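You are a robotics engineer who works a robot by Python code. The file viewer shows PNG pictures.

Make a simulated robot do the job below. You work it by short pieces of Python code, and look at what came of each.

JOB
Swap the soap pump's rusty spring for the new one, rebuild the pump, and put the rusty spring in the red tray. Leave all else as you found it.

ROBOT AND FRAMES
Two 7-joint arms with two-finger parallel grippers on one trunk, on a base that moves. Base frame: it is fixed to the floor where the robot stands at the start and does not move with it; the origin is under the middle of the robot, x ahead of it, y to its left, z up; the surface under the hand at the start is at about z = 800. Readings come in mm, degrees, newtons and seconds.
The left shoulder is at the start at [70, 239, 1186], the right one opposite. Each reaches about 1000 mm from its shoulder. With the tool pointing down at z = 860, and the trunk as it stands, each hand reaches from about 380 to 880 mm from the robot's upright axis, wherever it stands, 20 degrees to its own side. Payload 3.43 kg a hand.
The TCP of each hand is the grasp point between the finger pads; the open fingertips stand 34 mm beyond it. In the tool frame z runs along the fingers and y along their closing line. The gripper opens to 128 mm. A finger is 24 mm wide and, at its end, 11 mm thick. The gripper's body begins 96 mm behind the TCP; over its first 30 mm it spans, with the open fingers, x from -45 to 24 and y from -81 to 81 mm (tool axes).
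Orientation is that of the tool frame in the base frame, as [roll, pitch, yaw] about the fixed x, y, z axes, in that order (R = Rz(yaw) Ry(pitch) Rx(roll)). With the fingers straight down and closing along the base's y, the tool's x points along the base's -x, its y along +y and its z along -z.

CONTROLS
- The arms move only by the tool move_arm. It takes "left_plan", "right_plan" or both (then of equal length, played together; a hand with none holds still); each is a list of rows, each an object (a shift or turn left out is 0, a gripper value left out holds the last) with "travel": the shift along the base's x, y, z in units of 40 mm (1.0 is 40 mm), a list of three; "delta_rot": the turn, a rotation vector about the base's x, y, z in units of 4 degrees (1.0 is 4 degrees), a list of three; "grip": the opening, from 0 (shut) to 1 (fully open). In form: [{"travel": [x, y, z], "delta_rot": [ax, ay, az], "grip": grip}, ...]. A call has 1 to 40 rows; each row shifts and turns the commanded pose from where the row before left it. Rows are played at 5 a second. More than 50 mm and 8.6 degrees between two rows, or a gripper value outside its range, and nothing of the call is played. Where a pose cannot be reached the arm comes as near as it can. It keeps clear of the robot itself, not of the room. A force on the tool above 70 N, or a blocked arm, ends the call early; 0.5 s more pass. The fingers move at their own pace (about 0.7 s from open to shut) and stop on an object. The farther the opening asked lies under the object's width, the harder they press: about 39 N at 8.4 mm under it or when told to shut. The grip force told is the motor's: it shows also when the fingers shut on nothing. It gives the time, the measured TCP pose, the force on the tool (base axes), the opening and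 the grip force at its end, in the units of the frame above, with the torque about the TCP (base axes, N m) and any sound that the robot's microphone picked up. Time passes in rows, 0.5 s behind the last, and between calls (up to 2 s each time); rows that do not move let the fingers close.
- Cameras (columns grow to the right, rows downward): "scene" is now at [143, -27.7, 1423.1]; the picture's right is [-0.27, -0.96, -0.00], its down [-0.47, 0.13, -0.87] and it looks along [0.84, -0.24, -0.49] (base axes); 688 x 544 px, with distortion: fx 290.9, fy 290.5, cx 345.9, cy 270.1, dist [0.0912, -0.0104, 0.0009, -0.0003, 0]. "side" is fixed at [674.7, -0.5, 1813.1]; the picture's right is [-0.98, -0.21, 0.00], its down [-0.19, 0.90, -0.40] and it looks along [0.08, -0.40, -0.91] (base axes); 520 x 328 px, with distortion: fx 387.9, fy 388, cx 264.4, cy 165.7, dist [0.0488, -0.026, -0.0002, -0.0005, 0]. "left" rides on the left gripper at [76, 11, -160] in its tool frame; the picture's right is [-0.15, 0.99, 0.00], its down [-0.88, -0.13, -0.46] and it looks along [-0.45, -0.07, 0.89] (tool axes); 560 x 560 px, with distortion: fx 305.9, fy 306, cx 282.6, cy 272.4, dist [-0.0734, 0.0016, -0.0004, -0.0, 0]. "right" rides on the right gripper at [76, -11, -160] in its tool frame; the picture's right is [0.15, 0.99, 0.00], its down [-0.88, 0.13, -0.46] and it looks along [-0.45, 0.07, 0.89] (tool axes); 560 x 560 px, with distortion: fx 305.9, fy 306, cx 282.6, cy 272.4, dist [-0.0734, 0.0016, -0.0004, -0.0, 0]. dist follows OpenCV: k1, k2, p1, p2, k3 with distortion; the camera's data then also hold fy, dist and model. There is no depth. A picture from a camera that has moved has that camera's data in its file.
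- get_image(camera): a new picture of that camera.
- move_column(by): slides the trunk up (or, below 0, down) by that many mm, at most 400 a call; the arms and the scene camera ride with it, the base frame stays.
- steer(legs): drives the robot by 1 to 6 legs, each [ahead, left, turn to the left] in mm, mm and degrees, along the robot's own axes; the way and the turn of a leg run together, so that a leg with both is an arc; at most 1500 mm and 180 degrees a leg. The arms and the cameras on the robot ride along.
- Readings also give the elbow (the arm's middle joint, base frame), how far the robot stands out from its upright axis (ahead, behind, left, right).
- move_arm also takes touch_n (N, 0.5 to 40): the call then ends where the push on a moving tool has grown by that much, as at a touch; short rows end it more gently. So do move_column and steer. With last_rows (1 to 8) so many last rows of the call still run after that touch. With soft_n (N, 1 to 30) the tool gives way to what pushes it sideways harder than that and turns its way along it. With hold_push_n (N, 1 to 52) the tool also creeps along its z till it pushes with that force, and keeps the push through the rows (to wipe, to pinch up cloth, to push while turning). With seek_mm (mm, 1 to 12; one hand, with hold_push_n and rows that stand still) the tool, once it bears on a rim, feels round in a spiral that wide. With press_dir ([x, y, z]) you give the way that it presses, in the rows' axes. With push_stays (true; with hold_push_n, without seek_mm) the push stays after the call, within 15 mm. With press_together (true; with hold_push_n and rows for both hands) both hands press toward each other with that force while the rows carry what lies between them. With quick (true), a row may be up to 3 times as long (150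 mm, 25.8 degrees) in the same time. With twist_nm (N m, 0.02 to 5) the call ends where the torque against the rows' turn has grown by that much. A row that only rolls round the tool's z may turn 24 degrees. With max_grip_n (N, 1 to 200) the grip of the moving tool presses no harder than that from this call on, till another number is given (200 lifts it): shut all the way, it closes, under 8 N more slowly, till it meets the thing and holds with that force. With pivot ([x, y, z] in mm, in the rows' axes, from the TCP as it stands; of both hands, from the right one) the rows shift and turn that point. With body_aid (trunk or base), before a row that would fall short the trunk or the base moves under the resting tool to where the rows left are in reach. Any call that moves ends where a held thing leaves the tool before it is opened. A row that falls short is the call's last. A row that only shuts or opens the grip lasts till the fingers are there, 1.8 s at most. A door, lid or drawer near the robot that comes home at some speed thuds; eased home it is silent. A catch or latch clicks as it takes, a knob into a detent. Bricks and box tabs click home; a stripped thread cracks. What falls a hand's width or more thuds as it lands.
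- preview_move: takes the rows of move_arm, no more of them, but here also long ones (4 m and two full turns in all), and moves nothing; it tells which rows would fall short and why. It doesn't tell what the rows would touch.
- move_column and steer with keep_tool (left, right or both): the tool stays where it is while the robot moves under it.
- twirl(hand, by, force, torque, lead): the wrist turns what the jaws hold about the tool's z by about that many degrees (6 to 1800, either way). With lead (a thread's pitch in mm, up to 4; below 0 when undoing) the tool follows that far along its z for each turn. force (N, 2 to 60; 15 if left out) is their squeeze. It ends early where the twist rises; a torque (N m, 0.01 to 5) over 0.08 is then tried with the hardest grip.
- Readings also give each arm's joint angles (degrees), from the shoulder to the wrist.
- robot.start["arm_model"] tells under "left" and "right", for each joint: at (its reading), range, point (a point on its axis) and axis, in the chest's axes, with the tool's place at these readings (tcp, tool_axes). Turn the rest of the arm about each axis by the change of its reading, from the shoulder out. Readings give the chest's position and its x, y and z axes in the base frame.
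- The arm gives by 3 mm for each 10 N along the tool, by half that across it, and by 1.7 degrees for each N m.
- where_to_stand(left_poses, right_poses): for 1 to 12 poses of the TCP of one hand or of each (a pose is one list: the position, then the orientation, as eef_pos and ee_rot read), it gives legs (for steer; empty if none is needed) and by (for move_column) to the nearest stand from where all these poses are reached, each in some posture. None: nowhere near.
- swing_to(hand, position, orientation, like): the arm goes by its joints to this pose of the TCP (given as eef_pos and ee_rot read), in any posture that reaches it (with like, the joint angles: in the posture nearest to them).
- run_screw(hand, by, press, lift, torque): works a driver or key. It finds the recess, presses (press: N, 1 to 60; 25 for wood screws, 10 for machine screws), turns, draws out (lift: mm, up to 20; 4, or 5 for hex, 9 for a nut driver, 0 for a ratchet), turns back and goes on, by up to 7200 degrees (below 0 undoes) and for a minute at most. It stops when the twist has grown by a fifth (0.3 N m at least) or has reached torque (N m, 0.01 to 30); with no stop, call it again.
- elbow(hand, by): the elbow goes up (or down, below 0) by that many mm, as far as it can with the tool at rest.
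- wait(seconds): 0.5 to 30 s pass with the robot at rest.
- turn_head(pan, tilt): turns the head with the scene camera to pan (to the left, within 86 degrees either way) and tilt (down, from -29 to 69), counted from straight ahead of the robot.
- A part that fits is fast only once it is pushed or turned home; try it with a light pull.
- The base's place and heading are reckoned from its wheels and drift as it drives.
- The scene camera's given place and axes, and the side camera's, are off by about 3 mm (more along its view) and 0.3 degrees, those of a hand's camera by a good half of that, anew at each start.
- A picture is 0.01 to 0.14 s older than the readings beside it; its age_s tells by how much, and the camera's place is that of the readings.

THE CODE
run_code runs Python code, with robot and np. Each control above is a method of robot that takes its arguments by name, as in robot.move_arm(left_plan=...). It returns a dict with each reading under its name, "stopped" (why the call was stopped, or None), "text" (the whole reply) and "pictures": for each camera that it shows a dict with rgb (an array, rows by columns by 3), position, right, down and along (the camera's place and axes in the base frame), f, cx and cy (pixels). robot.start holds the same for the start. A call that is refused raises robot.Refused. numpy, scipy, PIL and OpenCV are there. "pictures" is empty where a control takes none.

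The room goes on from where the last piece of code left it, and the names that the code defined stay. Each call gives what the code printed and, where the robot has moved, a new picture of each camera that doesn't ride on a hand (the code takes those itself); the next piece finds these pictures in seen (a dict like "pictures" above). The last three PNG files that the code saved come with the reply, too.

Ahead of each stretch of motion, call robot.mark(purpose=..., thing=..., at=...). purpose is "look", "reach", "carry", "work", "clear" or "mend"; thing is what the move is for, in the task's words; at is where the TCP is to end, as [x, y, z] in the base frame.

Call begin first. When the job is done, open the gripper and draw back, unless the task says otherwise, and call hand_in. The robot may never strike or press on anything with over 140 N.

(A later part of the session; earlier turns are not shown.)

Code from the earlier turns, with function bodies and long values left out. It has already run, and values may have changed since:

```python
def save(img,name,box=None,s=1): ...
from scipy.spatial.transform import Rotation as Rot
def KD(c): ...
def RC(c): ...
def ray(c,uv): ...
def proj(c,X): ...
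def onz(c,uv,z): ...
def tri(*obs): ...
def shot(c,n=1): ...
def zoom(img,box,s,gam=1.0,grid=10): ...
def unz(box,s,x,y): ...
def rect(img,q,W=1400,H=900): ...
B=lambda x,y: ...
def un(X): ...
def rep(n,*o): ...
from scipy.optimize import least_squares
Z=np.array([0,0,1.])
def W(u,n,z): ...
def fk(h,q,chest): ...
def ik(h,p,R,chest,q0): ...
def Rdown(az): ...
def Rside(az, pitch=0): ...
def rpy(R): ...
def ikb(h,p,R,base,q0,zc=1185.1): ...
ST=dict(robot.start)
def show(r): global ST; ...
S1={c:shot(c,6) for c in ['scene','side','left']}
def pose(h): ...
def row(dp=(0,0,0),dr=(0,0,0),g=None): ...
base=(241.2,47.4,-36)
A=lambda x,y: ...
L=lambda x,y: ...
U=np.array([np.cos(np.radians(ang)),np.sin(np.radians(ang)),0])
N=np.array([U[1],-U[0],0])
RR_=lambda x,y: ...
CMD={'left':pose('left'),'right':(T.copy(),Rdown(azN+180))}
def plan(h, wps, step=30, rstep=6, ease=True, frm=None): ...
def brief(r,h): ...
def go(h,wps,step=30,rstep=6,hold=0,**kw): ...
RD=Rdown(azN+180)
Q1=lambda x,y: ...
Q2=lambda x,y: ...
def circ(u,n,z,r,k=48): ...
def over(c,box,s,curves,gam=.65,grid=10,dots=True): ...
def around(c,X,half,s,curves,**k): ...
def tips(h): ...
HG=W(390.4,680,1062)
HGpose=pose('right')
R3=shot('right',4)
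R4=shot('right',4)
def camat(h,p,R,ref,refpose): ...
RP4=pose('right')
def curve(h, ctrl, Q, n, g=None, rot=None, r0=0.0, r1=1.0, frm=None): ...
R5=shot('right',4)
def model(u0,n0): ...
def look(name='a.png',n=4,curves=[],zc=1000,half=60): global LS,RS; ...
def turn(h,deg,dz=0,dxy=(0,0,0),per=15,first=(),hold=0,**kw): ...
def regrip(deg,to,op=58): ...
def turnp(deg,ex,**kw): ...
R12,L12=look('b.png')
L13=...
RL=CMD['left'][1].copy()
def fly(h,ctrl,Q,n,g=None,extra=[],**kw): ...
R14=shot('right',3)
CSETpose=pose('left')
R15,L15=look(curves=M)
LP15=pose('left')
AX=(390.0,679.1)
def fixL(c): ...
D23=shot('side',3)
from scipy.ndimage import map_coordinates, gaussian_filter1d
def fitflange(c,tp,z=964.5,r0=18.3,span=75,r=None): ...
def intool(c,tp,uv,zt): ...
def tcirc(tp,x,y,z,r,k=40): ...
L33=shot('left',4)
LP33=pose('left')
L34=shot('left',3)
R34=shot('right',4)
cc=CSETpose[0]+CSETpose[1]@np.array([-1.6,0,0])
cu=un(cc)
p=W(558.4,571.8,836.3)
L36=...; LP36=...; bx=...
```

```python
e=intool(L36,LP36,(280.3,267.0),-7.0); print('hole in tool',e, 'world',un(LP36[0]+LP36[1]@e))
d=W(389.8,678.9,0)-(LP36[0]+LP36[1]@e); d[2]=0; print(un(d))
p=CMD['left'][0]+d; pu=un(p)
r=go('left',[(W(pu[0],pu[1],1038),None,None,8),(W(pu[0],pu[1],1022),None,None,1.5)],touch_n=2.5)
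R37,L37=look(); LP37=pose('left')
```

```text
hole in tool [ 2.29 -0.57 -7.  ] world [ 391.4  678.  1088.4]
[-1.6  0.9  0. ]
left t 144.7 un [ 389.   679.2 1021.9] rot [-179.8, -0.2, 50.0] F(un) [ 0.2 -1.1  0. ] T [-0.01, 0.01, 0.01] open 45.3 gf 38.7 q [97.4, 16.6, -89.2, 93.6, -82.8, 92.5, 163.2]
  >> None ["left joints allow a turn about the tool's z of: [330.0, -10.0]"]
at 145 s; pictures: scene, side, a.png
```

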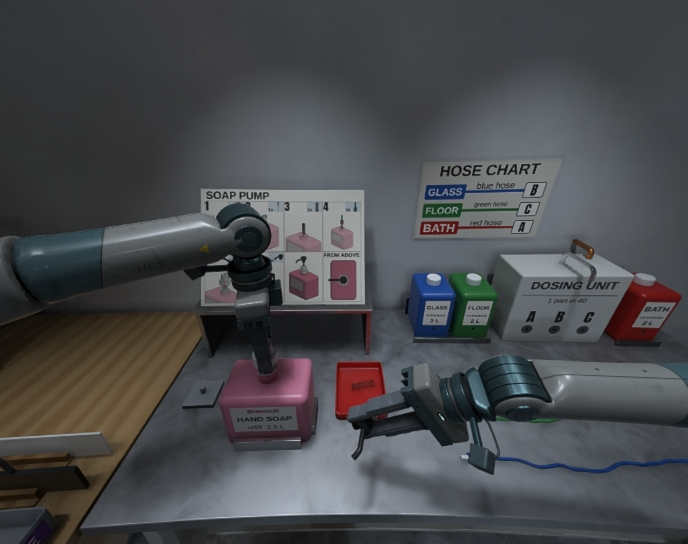

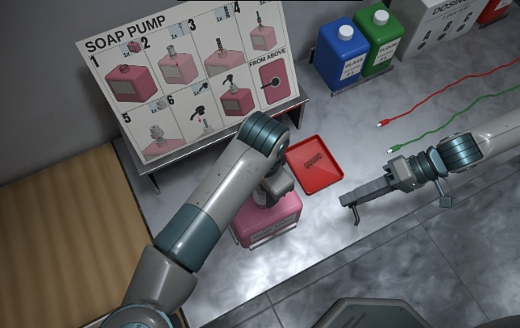

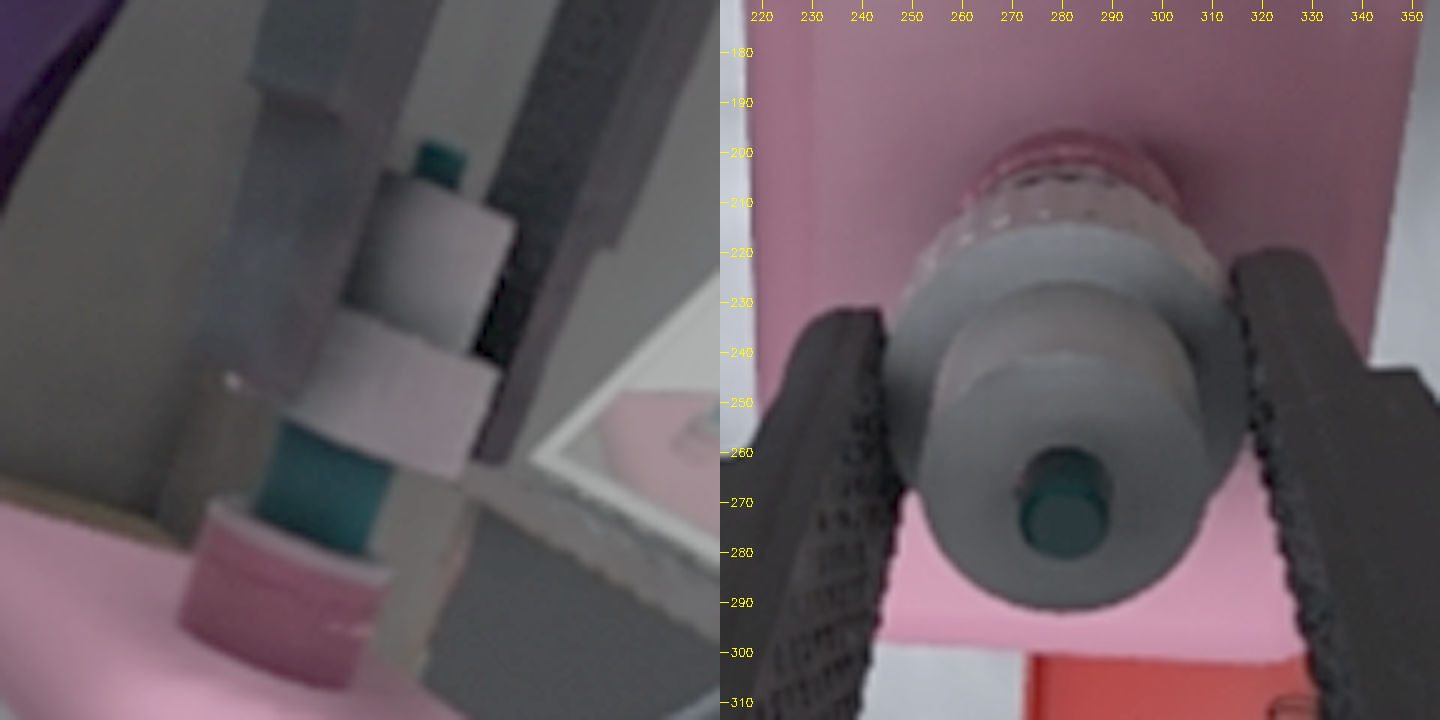

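```python
r=go('left',[(W(pu[0],pu[1],1006),None,None,4),(W(pu[0],pu[1],989),None,None,1.5)],touch_n=4)
R38,L38=look(); LP38=pose('left')
```

```text
left t 148.6 un [388.3 680.9 992.8] rot [-179.8, -0.2, 50.0] F(un) [-0.7 -1.3  0.9] T [0.02, 0.03, 0.01] open 45.1 gf 38.7 q [95.1, 16.7, -90.5, 94.2, -85.0, 90.7, 163.5]
  >> stopped in row 17 (left hand): the force on the tool changed by as much as was asked; the commanded pose now lies on the row's line, as far along as the tool got ["left joints allow a turn about the tool's z of: [330.0, -10.0]", "stopped in row 17 (left hand): the force on the tool changed by as much as was asked; the commanded pose now lies on the row's line, as far along as the tool got"]
at 149 s; pictures: scene, side, a.png
```

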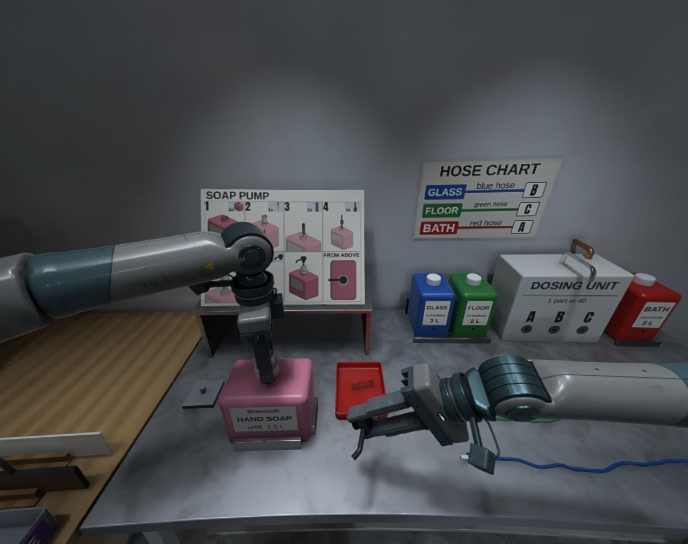

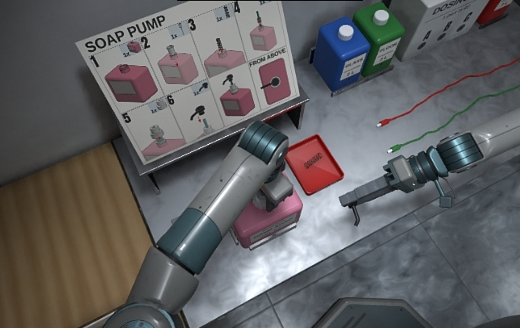

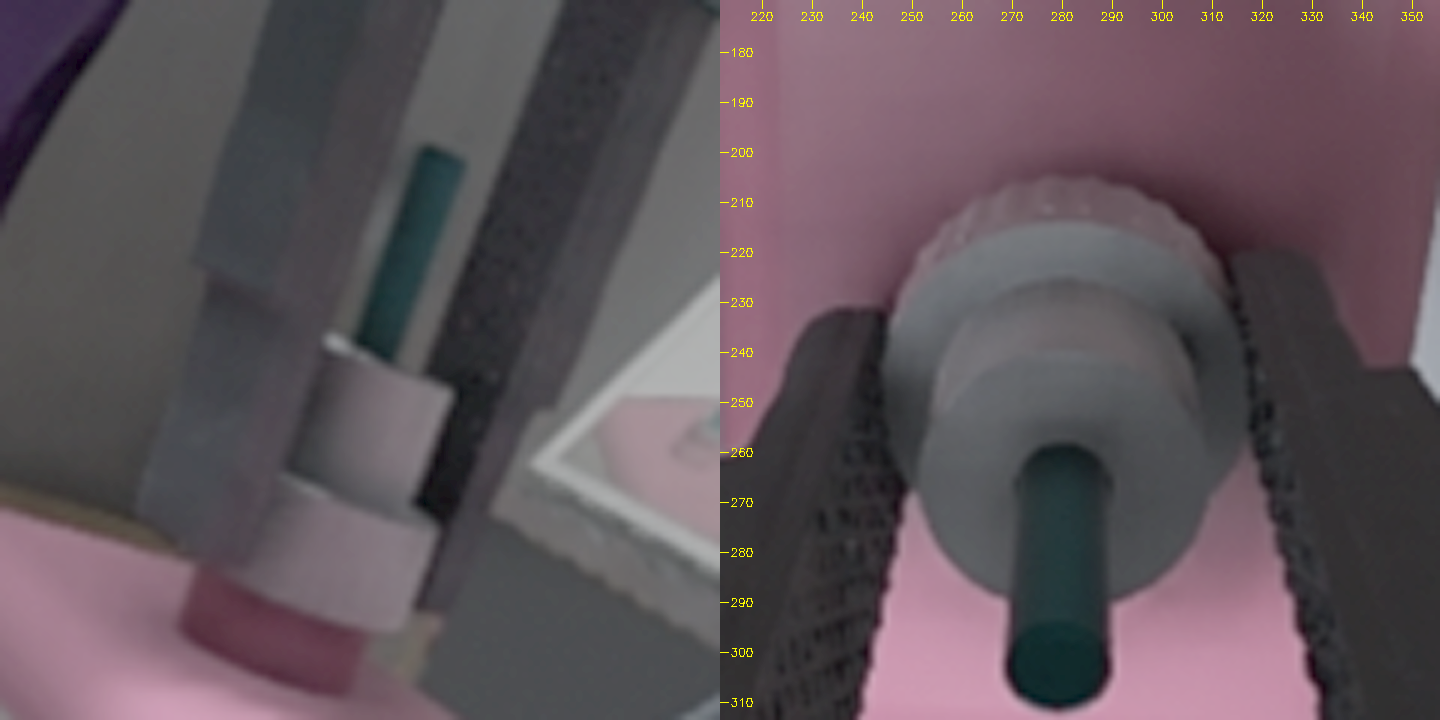

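```python
p=W(pu[0],pu[1],992.8); CMD['left']=(p,RL)
robot.mark(purpose='work',thing='pump collar',at=W(*AX,988.5).tolist())
st=[6,10,14]+[18.25]*16
rows=[row(-2.0*Z-0.4*N)]+[row(-3.0*x/360*Z,-x*Z) for x in st]+[row()]*2
xt=RL[:,0]
r=robot.move_arm(left_plan=rows,twist_nm=0.6,pivot=(0.7*xt).tolist()); brief(r,'left')
Rn=Rot.from_rotvec(-Z*sum(st),degrees=True).as_matrix()@RL
CMD['left']=(p-(2+3*sum(st)/360)*Z-0.4*N+0.7*xt-0.7*Rn[:,0],Rn) if not r['stopped'] else pose('left')
print(un(CMD['left'][0]))
R39,L39=look(); LP39=pose('left')
```

```text
left t 153.2 un [389.4 680.8 989.8] rot [-179.7, 0.2, 88.6] F(un) [3.  0.9 4.7] T [0.04, 0.06, 0.02] open 45.1 gf 38.4 q [90.8, 16.8, -85.2, 94.3, -88.9, 94.6, -158.0]
  >> None ['left_mean force: [2.84, 1.38, 5.42]', 'right_mean force: [-0.06, -0.02, -0.02]', "left joints allow a turn about the tool's z of: [10.0, -330.0]"]
[388.6 679.9 988.1]
at 153 s; pictures: scene, side, a.png
```

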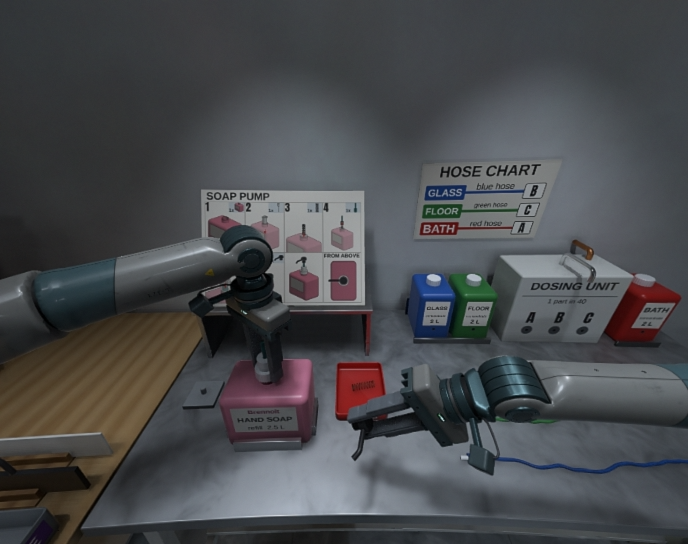

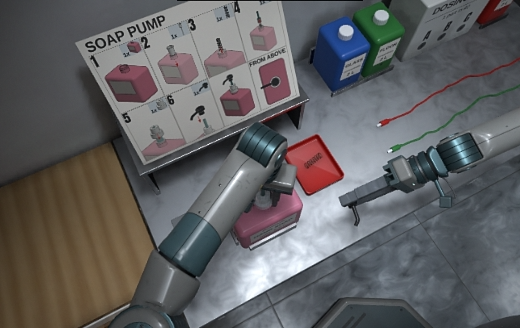

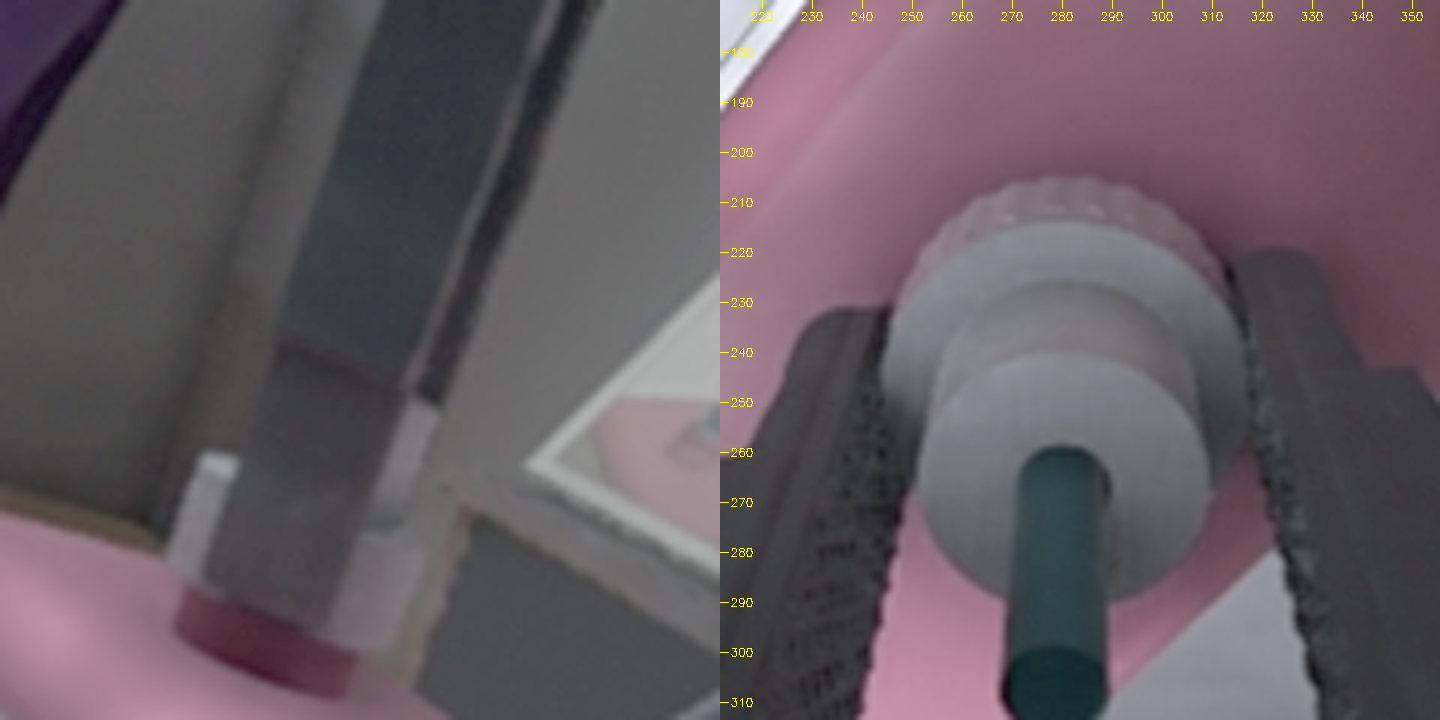

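```python
p,R=CMD['left']; to=W(389.3,680.0,989.6); n=13; deg=300
rows=[row(1.0*Z,g=58/128),row(to-p-1.0*Z)]+[row((0,0,0),Z*deg/n)]*n+[row(g=0),row(),row(),row()]
r=robot.move_arm(left_plan=rows,max_grip_n=25); brief(r,'left')
CMD['left']=(to,Rot.from_rotvec(Z*deg,degrees=True).as_matrix()@R)
L40=shot('left',3); yaw40=ST['left_ee_rot'][2]
if not r['stopped'] and ST['left_opening']<47:
    st=[8,14]+[16]*8+[10,8]+[5]*24
    rows=[row(-3.0*x/360*Z,-x*Z) for x in st]
    r=robot.move_arm(left_plan=rows,twist_nm=0.45); brief(r,'left')
    print('turned',(yaw40-ST['left_ee_rot'][2])%360)
    R41,L41=look(); LP41=pose('left')
    bx=(240,195,320,255)
    save(np.hstack([zoom(c['rgb'],bx,8,.8) for c in (L40,L41)]),'b.png')
```

```text
left t 157.8 un [388.4 680.5 988.7] rot [-179.7, 0.3, 28.3] F(un) [ 0.  -2.6 -0.7] T [-0.07, 0.02, 0.02] open 45.4 gf 23.1 q [93.8, 16.9, -89.3, 94.3, -86.1, 91.4, 141.7]
  >> None ['left_mean force: [-1.69, 1.57, -0.03]', 'right_mean force: [0.11, -0.12, -0.22]', "left joints allow a turn about the tool's z of: [310.0, -30.0]"]
left t 163.4 un [389.7 680.8 985.9] rot [180.0, 0.2, 160.6] F(un) [0.4 0.2 0.4] T [-0.02, -0.01, -0.27] open 45.4 gf 22.4 q [91.1, 16.9, -85.8, 94.6, -88.9, 94.3, -85.6]
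  >> stopped in row 26 (left hand): the torque grew by the amount asked; the commanded pose is now the measured one ["left joints allow a turn about the tool's z of: [80.0, -260.0]", 'stopped in row 26 (left hand): the torque grew by the amount asked; the commanded pose is now the measured one']
turned 227.70000000000002
at 163 s; pictures: scene, side, a.png, b.png
```

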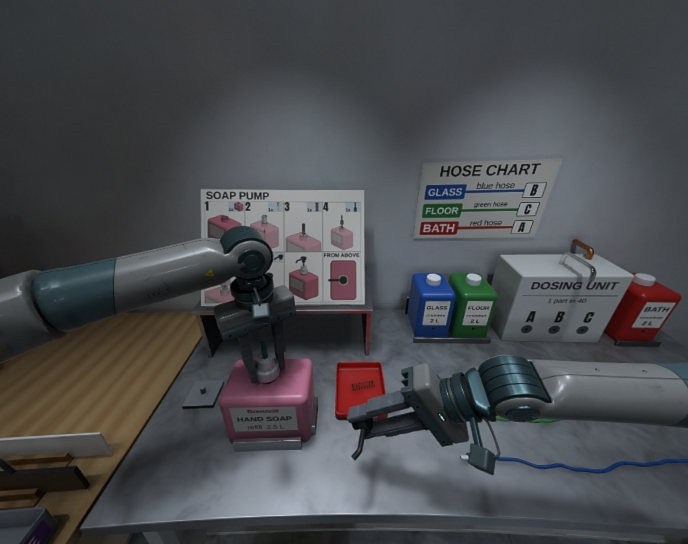

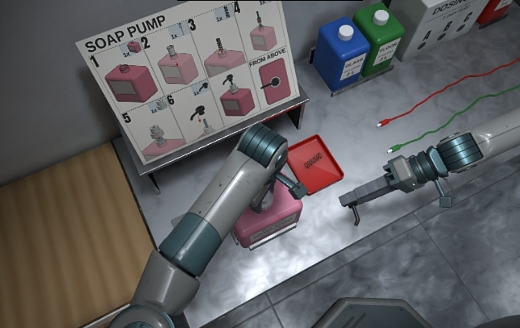

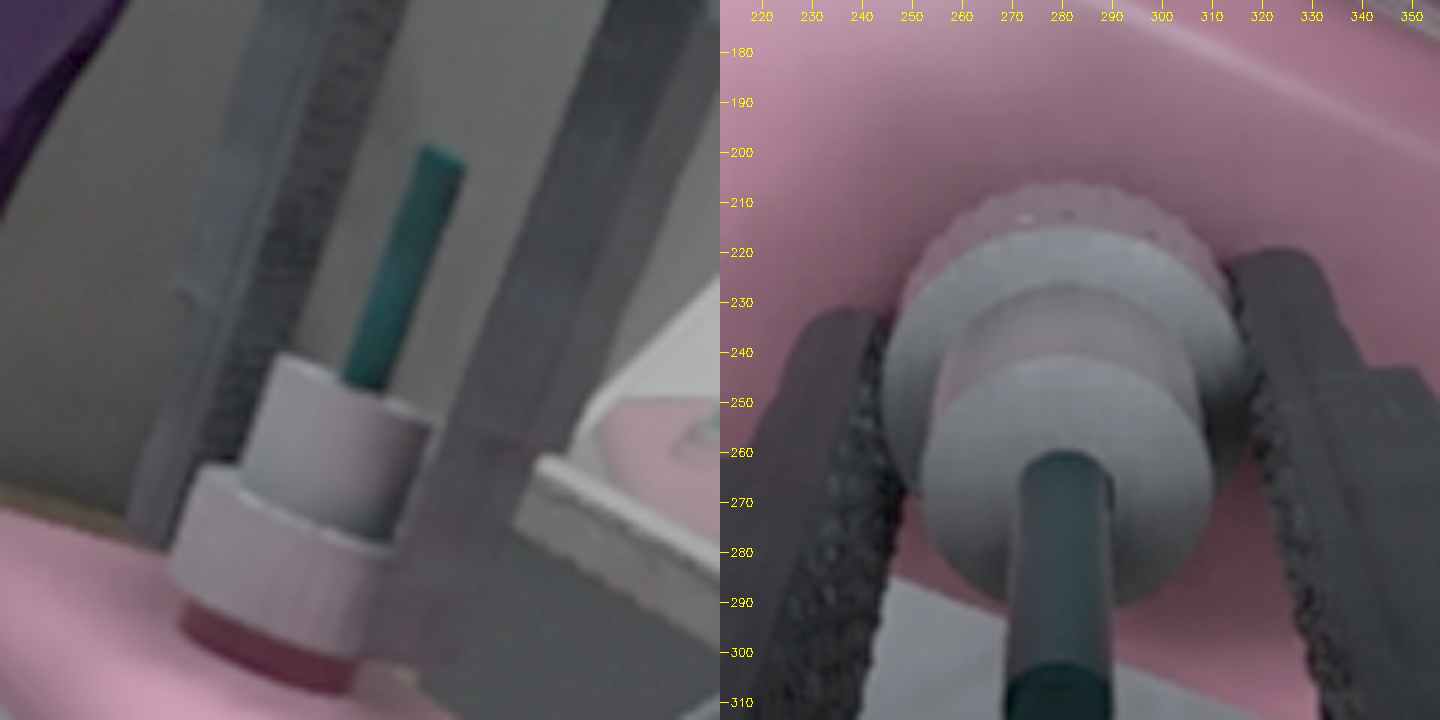

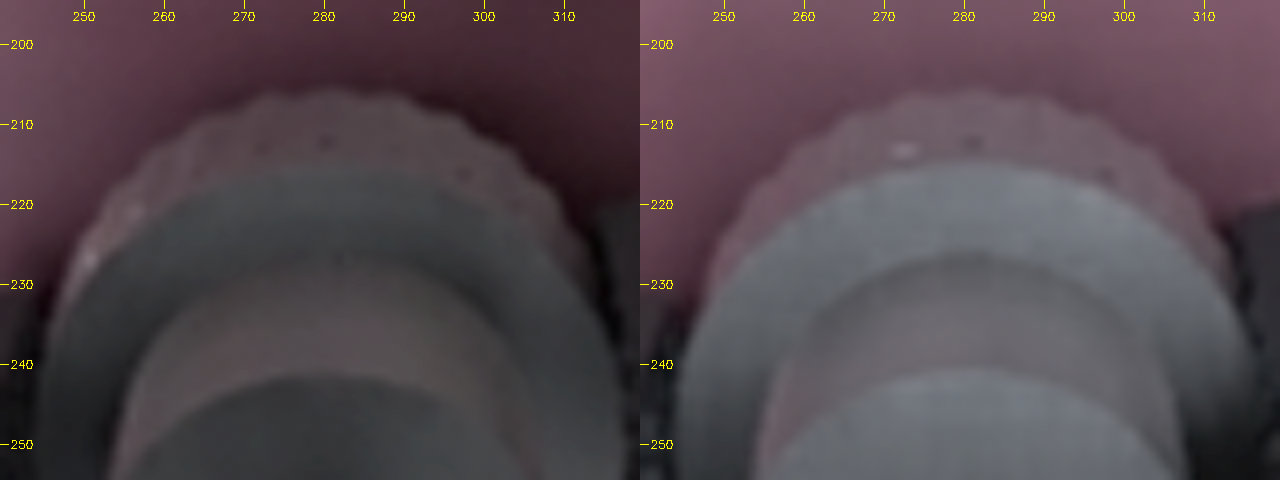

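```python
CMD['left']=pose('left')
r=turn('left',-3,per=1,hold=1,twist_nm=1.1)
if not r['stopped'] and ST['left_wrist_torque'][2]<0.6:
    r=turn('left',-4,per=1,hold=1,twist_nm=0.5)
R42,L42=look(); LP42=pose('left')
bx=(240,195,320,255)
save(np.hstack([zoom(c['rgb'],bx,8,.8) for c in (L41,L42)]),'b.png')
save(np.hstack([zoom(c['rgb'],(205,160,320,265),6,.8) for c in (S1['side'],D23,shot('side',3))]),'c.png')
```

```text
left t 164.5 un [389.7 680.7 985.9] rot [-179.9, 0.4, 159.7] F(un) [-1.3  2.4 -0.6] T [0.05, -0.04, 0.75] open 45.4 gf 23.6 q [91.1, 17.0, -85.8, 94.9, -89.2, 94.2, -86.5]
  >> None ["left joints allow a turn about the tool's z of: [80.0, -260.0]"]
at 164 s; pictures: scene, side, a.png, b.png
```

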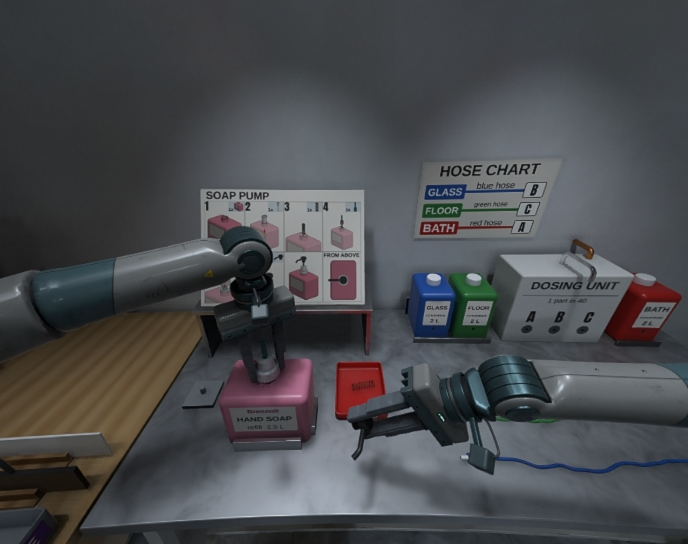

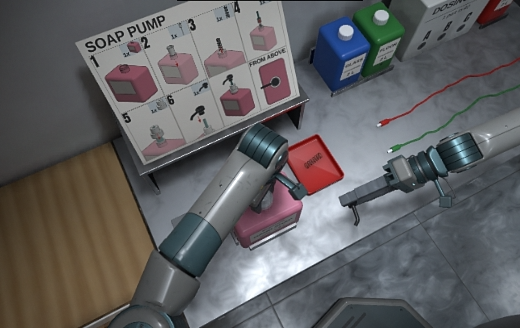

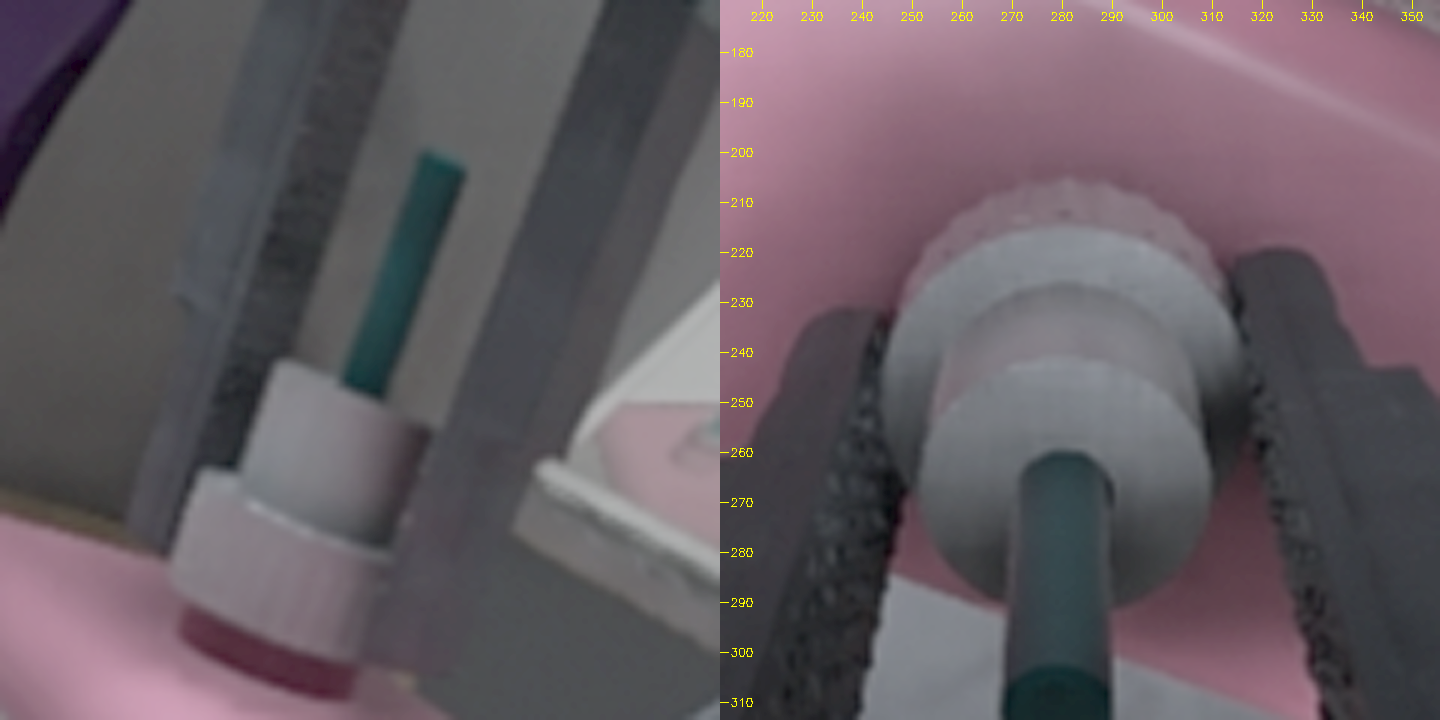

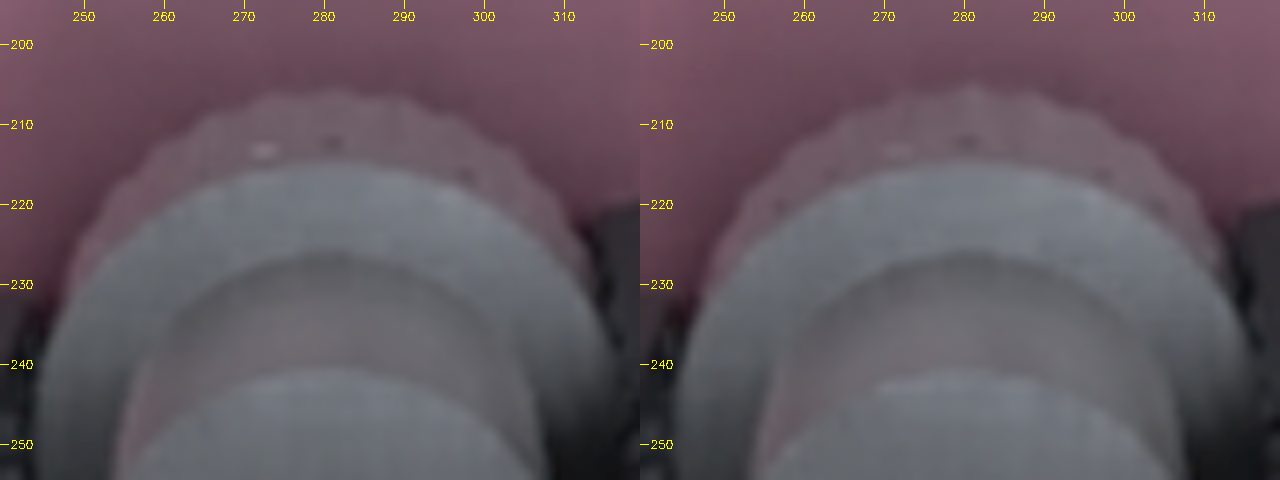

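```python
p,R=CMD['left']
r=go('left',[(p+3*Z,None,None,1.5)],hold=2)
LPARK=W(565,610,1075)
RLP=Rot.from_rotvec(-(N*.9+U*.44)*30,degrees=True).as_matrix()@Rdown(150)
c=camat('left',LPARK,RLP,L42,LP42)
print(un(c['position']),un(100*RLP[:,2]),proj(c,[W(390,679,z) for z in (950,1000,1036,1080)]).round().tolist())
print(ikb('left',LPARK,RLP,base,ST['left_joint angles']))
print(un(pose('right')[0]),ST['right_ee_rot'],un(CMD['right'][0]))
bx=(235,130,335,300)
save(np.hstack([zoom(c['rgb'],bx,5,.5) for c in (R3,R4,R42)]),'a.png')
```

```text
left t 165.7 un [389.7 680.7 985.9] rot [-179.8, 0.5, 159.1] F(un) [ 0.3  2.7 -1.7] T [-0.29, 0.08, 0.48] open 45.4 gf 23.1 q [91.1, 17.0, -85.7, 95.1, -89.2, 94.2, -86.9]
  >> None ['left_mean force: [0.99, -1.79, -0.89]', 'right_mean force: [0.15, 0.02, -0.48]', "left joints allow a turn about the tool's z of: [80.0, -260.0]"]
[ 617.   501.2 1204.7] [-45.   22.  -86.6] [[198.0, 197.0], [166.0, 212.0], [139.0, 225.0], [100.0, 244.0]]
(array([  85.,   53.,  -68.,  110.,  -75.,   80., -116.]), np.float64(0.0), array([ 858.1,  297.5, 1172. ]))
[184.8 589.1 934.1] [125.1, -0.3, 116.3] [185. 588. 935.]
at 166 s; pictures: scene, side, a.png
```

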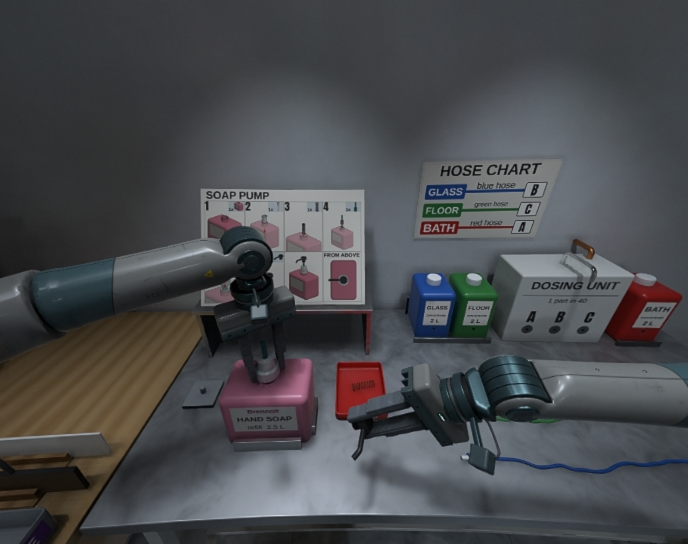

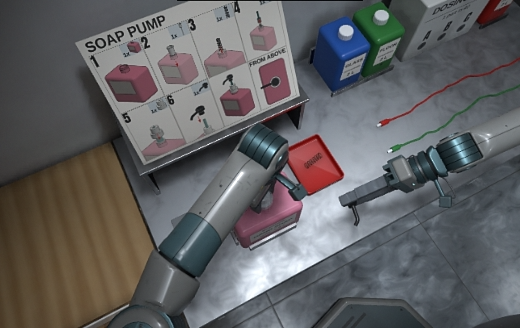

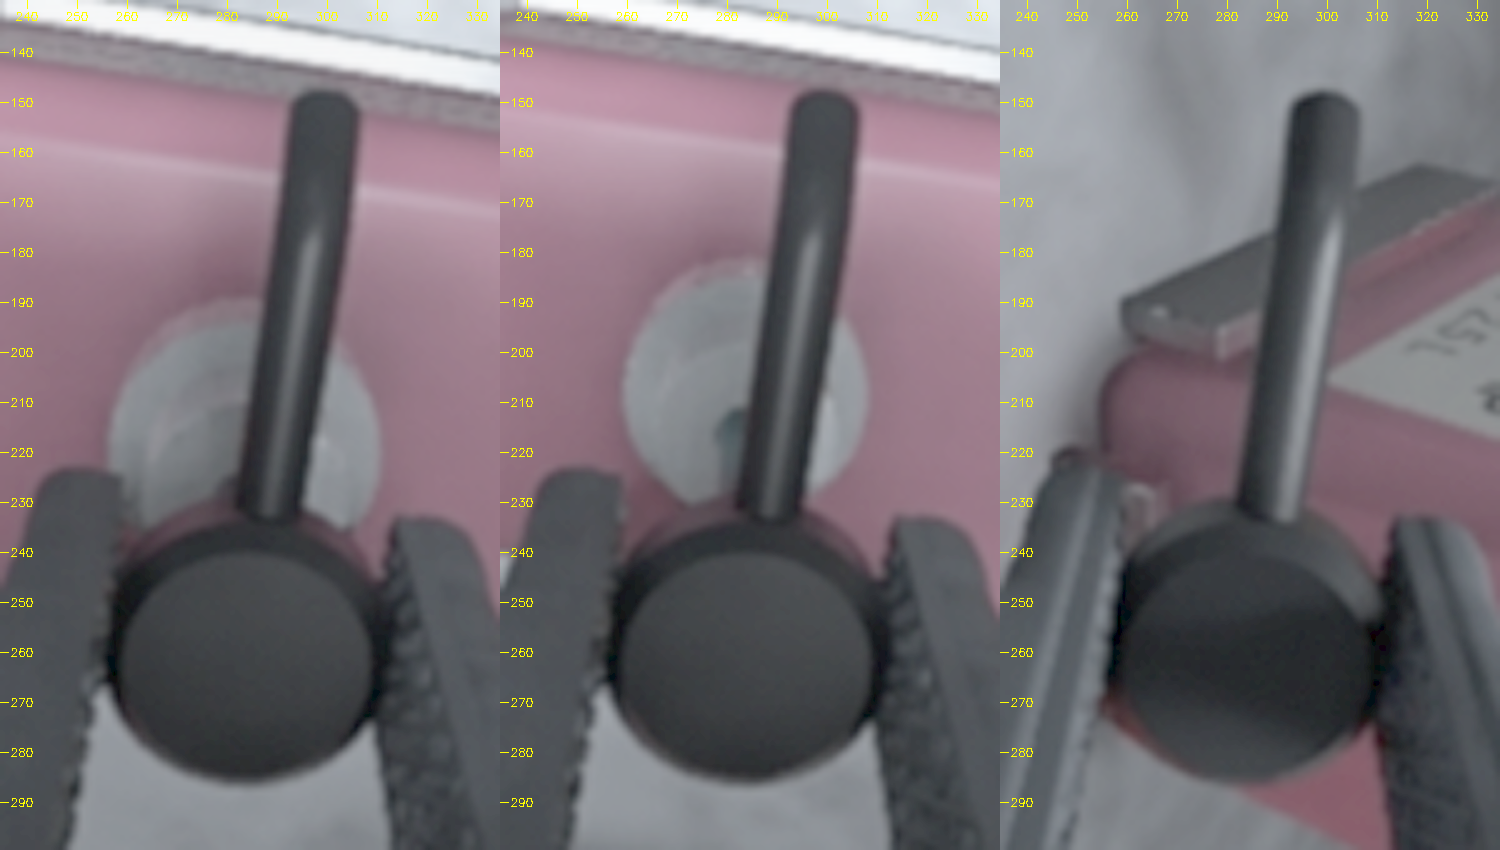

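```python
p,R=CMD['left']
LPARK=W(572,608,1045)
robot.mark(purpose='clear',thing='pump collar',at=LPARK.tolist())
r=go('left',[(p,None,62),(p+14*Z,None,None),(p+88*Z,None,None,26)])
lr,le,lp=curve('left',[W(440,660,1105),W(530,625,1085),LPARK],RLP,10)
HP=W(389.8,678.8,1086)
rr,re,rp=curve('right',[W(190,600,1070),W(300,662,1120),HP],RD,15)
lr2=lr+[row()]*7; rr2=[row()]*2+rr
t=robot.preview_move(left_plan=lr2,right_plan=rr2)['text']; print(t)
if t.startswith('every'):
    robot.mark(purpose='carry',thing='pump head',at=HG.tolist())
    r=robot.move_arm(left_plan=lr2,right_plan=rr2,max_grip_n=200); brief(r,['left','right']); CMD['left']=le; CMD['right']=re
    R43=shot('right',4); L43=shot('left',4); C43=shot('scene',4); RP43=pose('right')
    X=W(390,679,1030)
    save(np.hstack([around(L43,X,50,7,[],gam=.5),around(C43,X,35,10,[],gam=.5)]),'a.png')
    bx=(235,130,335,300)
    save(np.hstack([zoom(c['rgb'],bx,5,.6) for c in (R3,R4,R43)]),'b.png')
```

```text
left t 167.7 un [ 390.1  680.5 1076.5] rot [-179.9, 0.5, 158.4] F(un) [-0.9  0.   0.2] T [-0.01, 0.01, 0.01] open 62.6 gf 0.0 q [97.9, 16.0, -81.4, 92.1, -82.6, 100.2, -88.4]
  >> None ["left joints allow a turn about the tool's z of: [80.0, -290.0]"]
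every row is in reach
left t 172.3 un [ 571.7  608.3 1045.3] rot [-149.9, 1.6, 151.3] F(un) [-0.8 -0.1  0. ] T [-0.01, -0.01, -0.02] open 62.6 gf 0.0 q [81.0, 54.2, -66.9, 111.1, -77.5, 78.8, -116.7]
right t 172.3 un [ 390.9  678.2 1085.1] rot [179.9, -0.4, 128.1] F(un) [-0.1  0.4 -0.3] T [0.0, -0.03, 0.02] open 34.4 gf 38.4 q [101.6, 13.6, -85.3, 89.2, 101.4, -97.4, 92.9]
  >> None ["left joints allow a turn about the tool's z of: [50.0, -290.0]", "right joints allow a turn about the tool's z of: [80.0, -260.0]"]
at 172 s; pictures: scene, side, a.png, b.png
```

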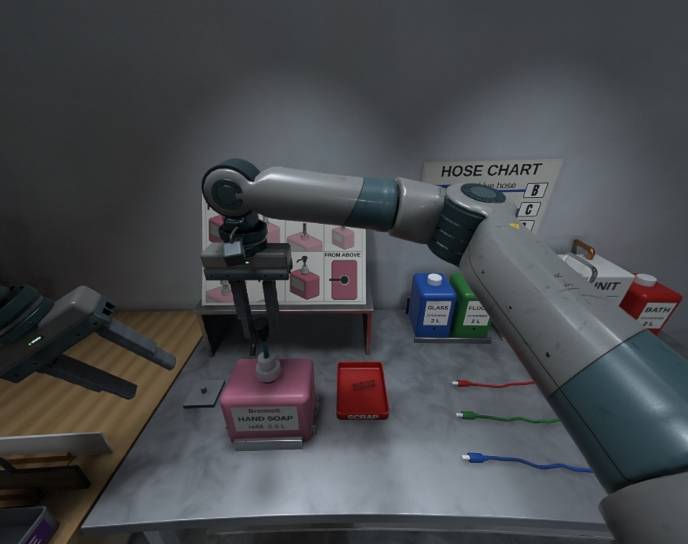

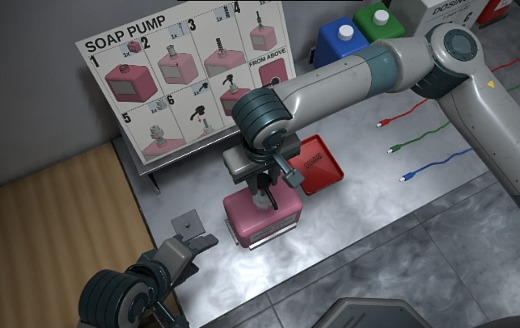

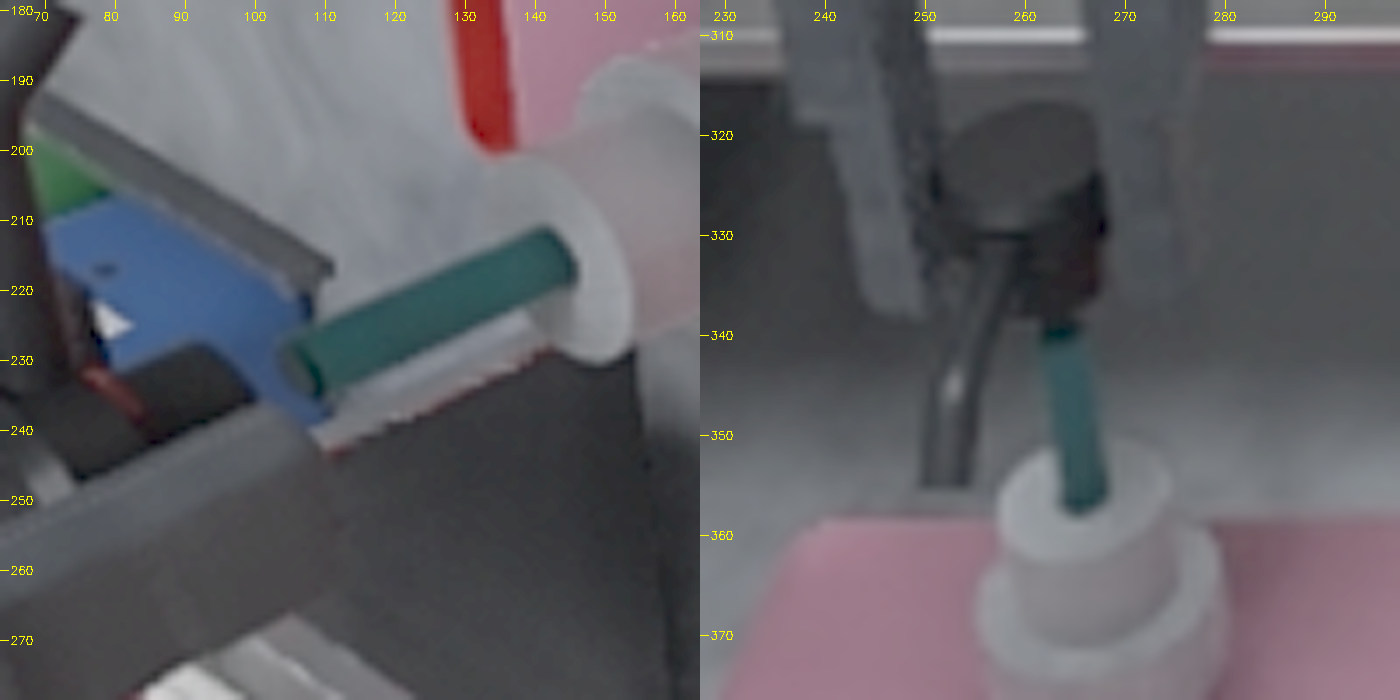

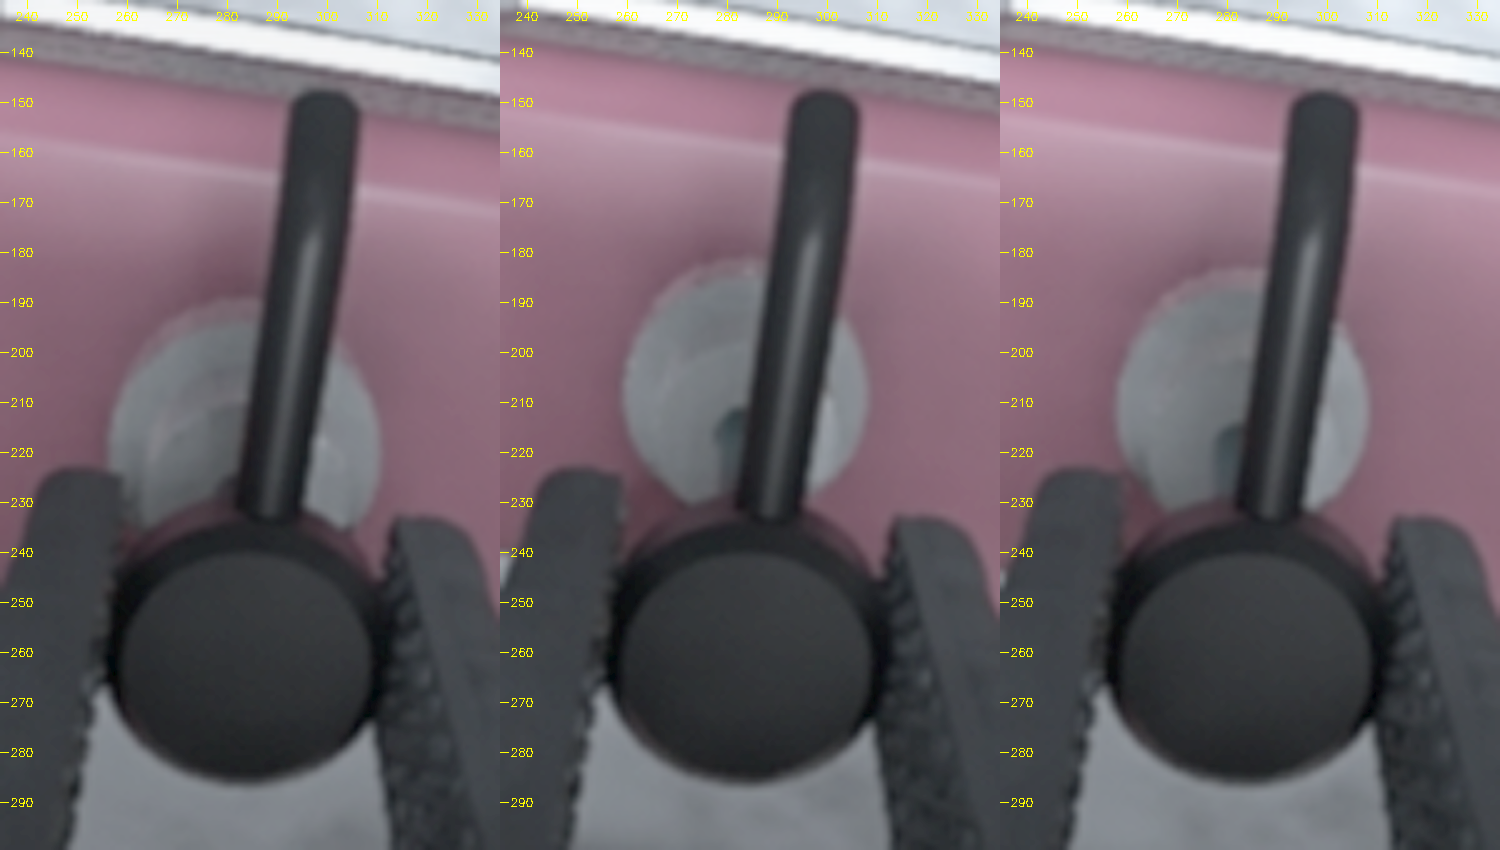

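```python
def fitcollar(c,tp):
    G=c['rgb'][...,1].astype(float); p,R=tp; pts=[]
    for a in list(range(-110,-55,5))+list(range(60,115,5))+list(range(-35,5,5)):
        z=968 if abs(a)>50 else 950
        cen=W(390,681,z); a=np.radians(a); d=R[:,0]*np.cos(a)+R[:,1]*np.sin(a); d[2]=0
        rs=np.linspace(19,27,81); uv=proj(c,cen+rs[:,None]*d)
        v=map_coordinates(G,[uv[:,1],uv[:,0]],order=3); g=gaussian_filter1d(v,4,order=1)
        pts.append(cen+rs[np.argmin(g)]*d)
    pts=np.array(pts)
    s=least_squares(lambda x:np.linalg.norm(pts[:,:2]-x[:2],axis=1)-22.6,cen[:2],loss='soft_l1',f_scale=.2)
    X=np.array([*s.x,p[2]-30]); return un(X),(R.T@(X-p)).round(2),round(np.std(s.fun),2)
for c,tp in [(R3,HGpose),(R4,RP4),(R43,RP43)]: print(fitcollar(c,tp))
```

```text
(array([ 392.1,  681. , 1032.7]), array([-3.1 ,  2.95, 29.97]), np.float64(0.42))
(array([ 390.3,  681.3, 1065.8]), array([-1.98, -0.61, 29.99]), np.float64(0.43))
(array([ 390.2,  681.6, 1055.1]), array([-3.64, -0.68, 29.97]), np.float64(0.39))
at 172 s; pictures: none, as the robot has not moved
```

```python
def toolfromcam(c,h):
    s=1 if h=='left' else -1
    M=np.array([[-0.148*s,0.989,0],[-0.881,-0.132*s,-0.455],[-0.45,-0.067*s,0.8906]]); u_,_,v_=np.linalg.svd(M); M=u_@v_
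    R=RC(c).T@M; return c['position']-R@np.array([76,11*s,-160.]),R
for c,tp in [(R3,HGpose),(R4,RP4),(R43,RP43)]:
    t2=toolfromcam(c,'right'); print(un(tp[0]),un(t2[0]),rpy(t2[1]).round(2),fitcollar(c,t2))
```

```text
[ 389.3  678.1 1062.7] [ 390.9  679.2 1061.9] [-1.7981e+02 -1.2000e-01  1.2821e+02] (array([ 392.1,  681. , 1031.9]), array([-1.91,  1.34, 29.99]), np.float64(0.43))
[ 391.   679.4 1095.8] [ 389.3  680.3 1095.3] [-1.7980e+02 -1.0000e-01  1.2815e+02] (array([ 390.3,  681.3, 1065.3]), array([-1.05,  1.13, 29.99]), np.float64(0.43))
[ 390.9  678.2 1085.1] [ 389.4  680.8 1085.1] [-179.96   -0.25  128.02] (array([ 390.2,  681.6, 1055.1]), array([-0.9 ,  0.89, 30.  ]), np.float64(0.39))
at 172 s; pictures: none, as the robot has not moved
```

```python
hx=(389.5,678.2)
robot.mark(purpose='work',thing='pump head',at=W(*hx,1061).tolist())
r=go('right',[(W(*hx,1079),None,None,3.5),(W(*hx,1059),None,None,1.5)],touch_n=5)
def lookh(name='a.png'):
    a,b,c=shot('left',4),shot('scene',4),shot('right',4)
    X=W(390,679,1020)
    save(np.hstack([around(a,X,50,6,[],gam=.5),around(b,X,30,10,[],gam=.5),zoom(c['rgb'],(225,175,345,295),5,.6)]),name); return a,b,c
L44,C44,R44=lookh()
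```

```text
right t 176.8 un [ 389.8  678.9 1062.2] rot [-180.0, -0.4, 128.1] F(un) [ 0.1 -0.2  0.9] T [0.0, 0.01, 0.01] open 34.4 gf 39.6 q [99.7, 13.8, -86.1, 90.5, 99.6, -96.1, 93.6]
  >> stopped in row 19 (right hand): the force on the tool changed by as much as was asked; the commanded pose now lies on the row's line, as far along as the tool got ["right joints allow a turn about the tool's z of: [80.0, -260.0]", 'heard: snap', "stopped in row 19 (right hand): the force on the tool changed by as much as was asked; the commanded pose now lies on the row's line, as far along as the tool got"]
at 177 s; pictures: scene, side, a.png
```

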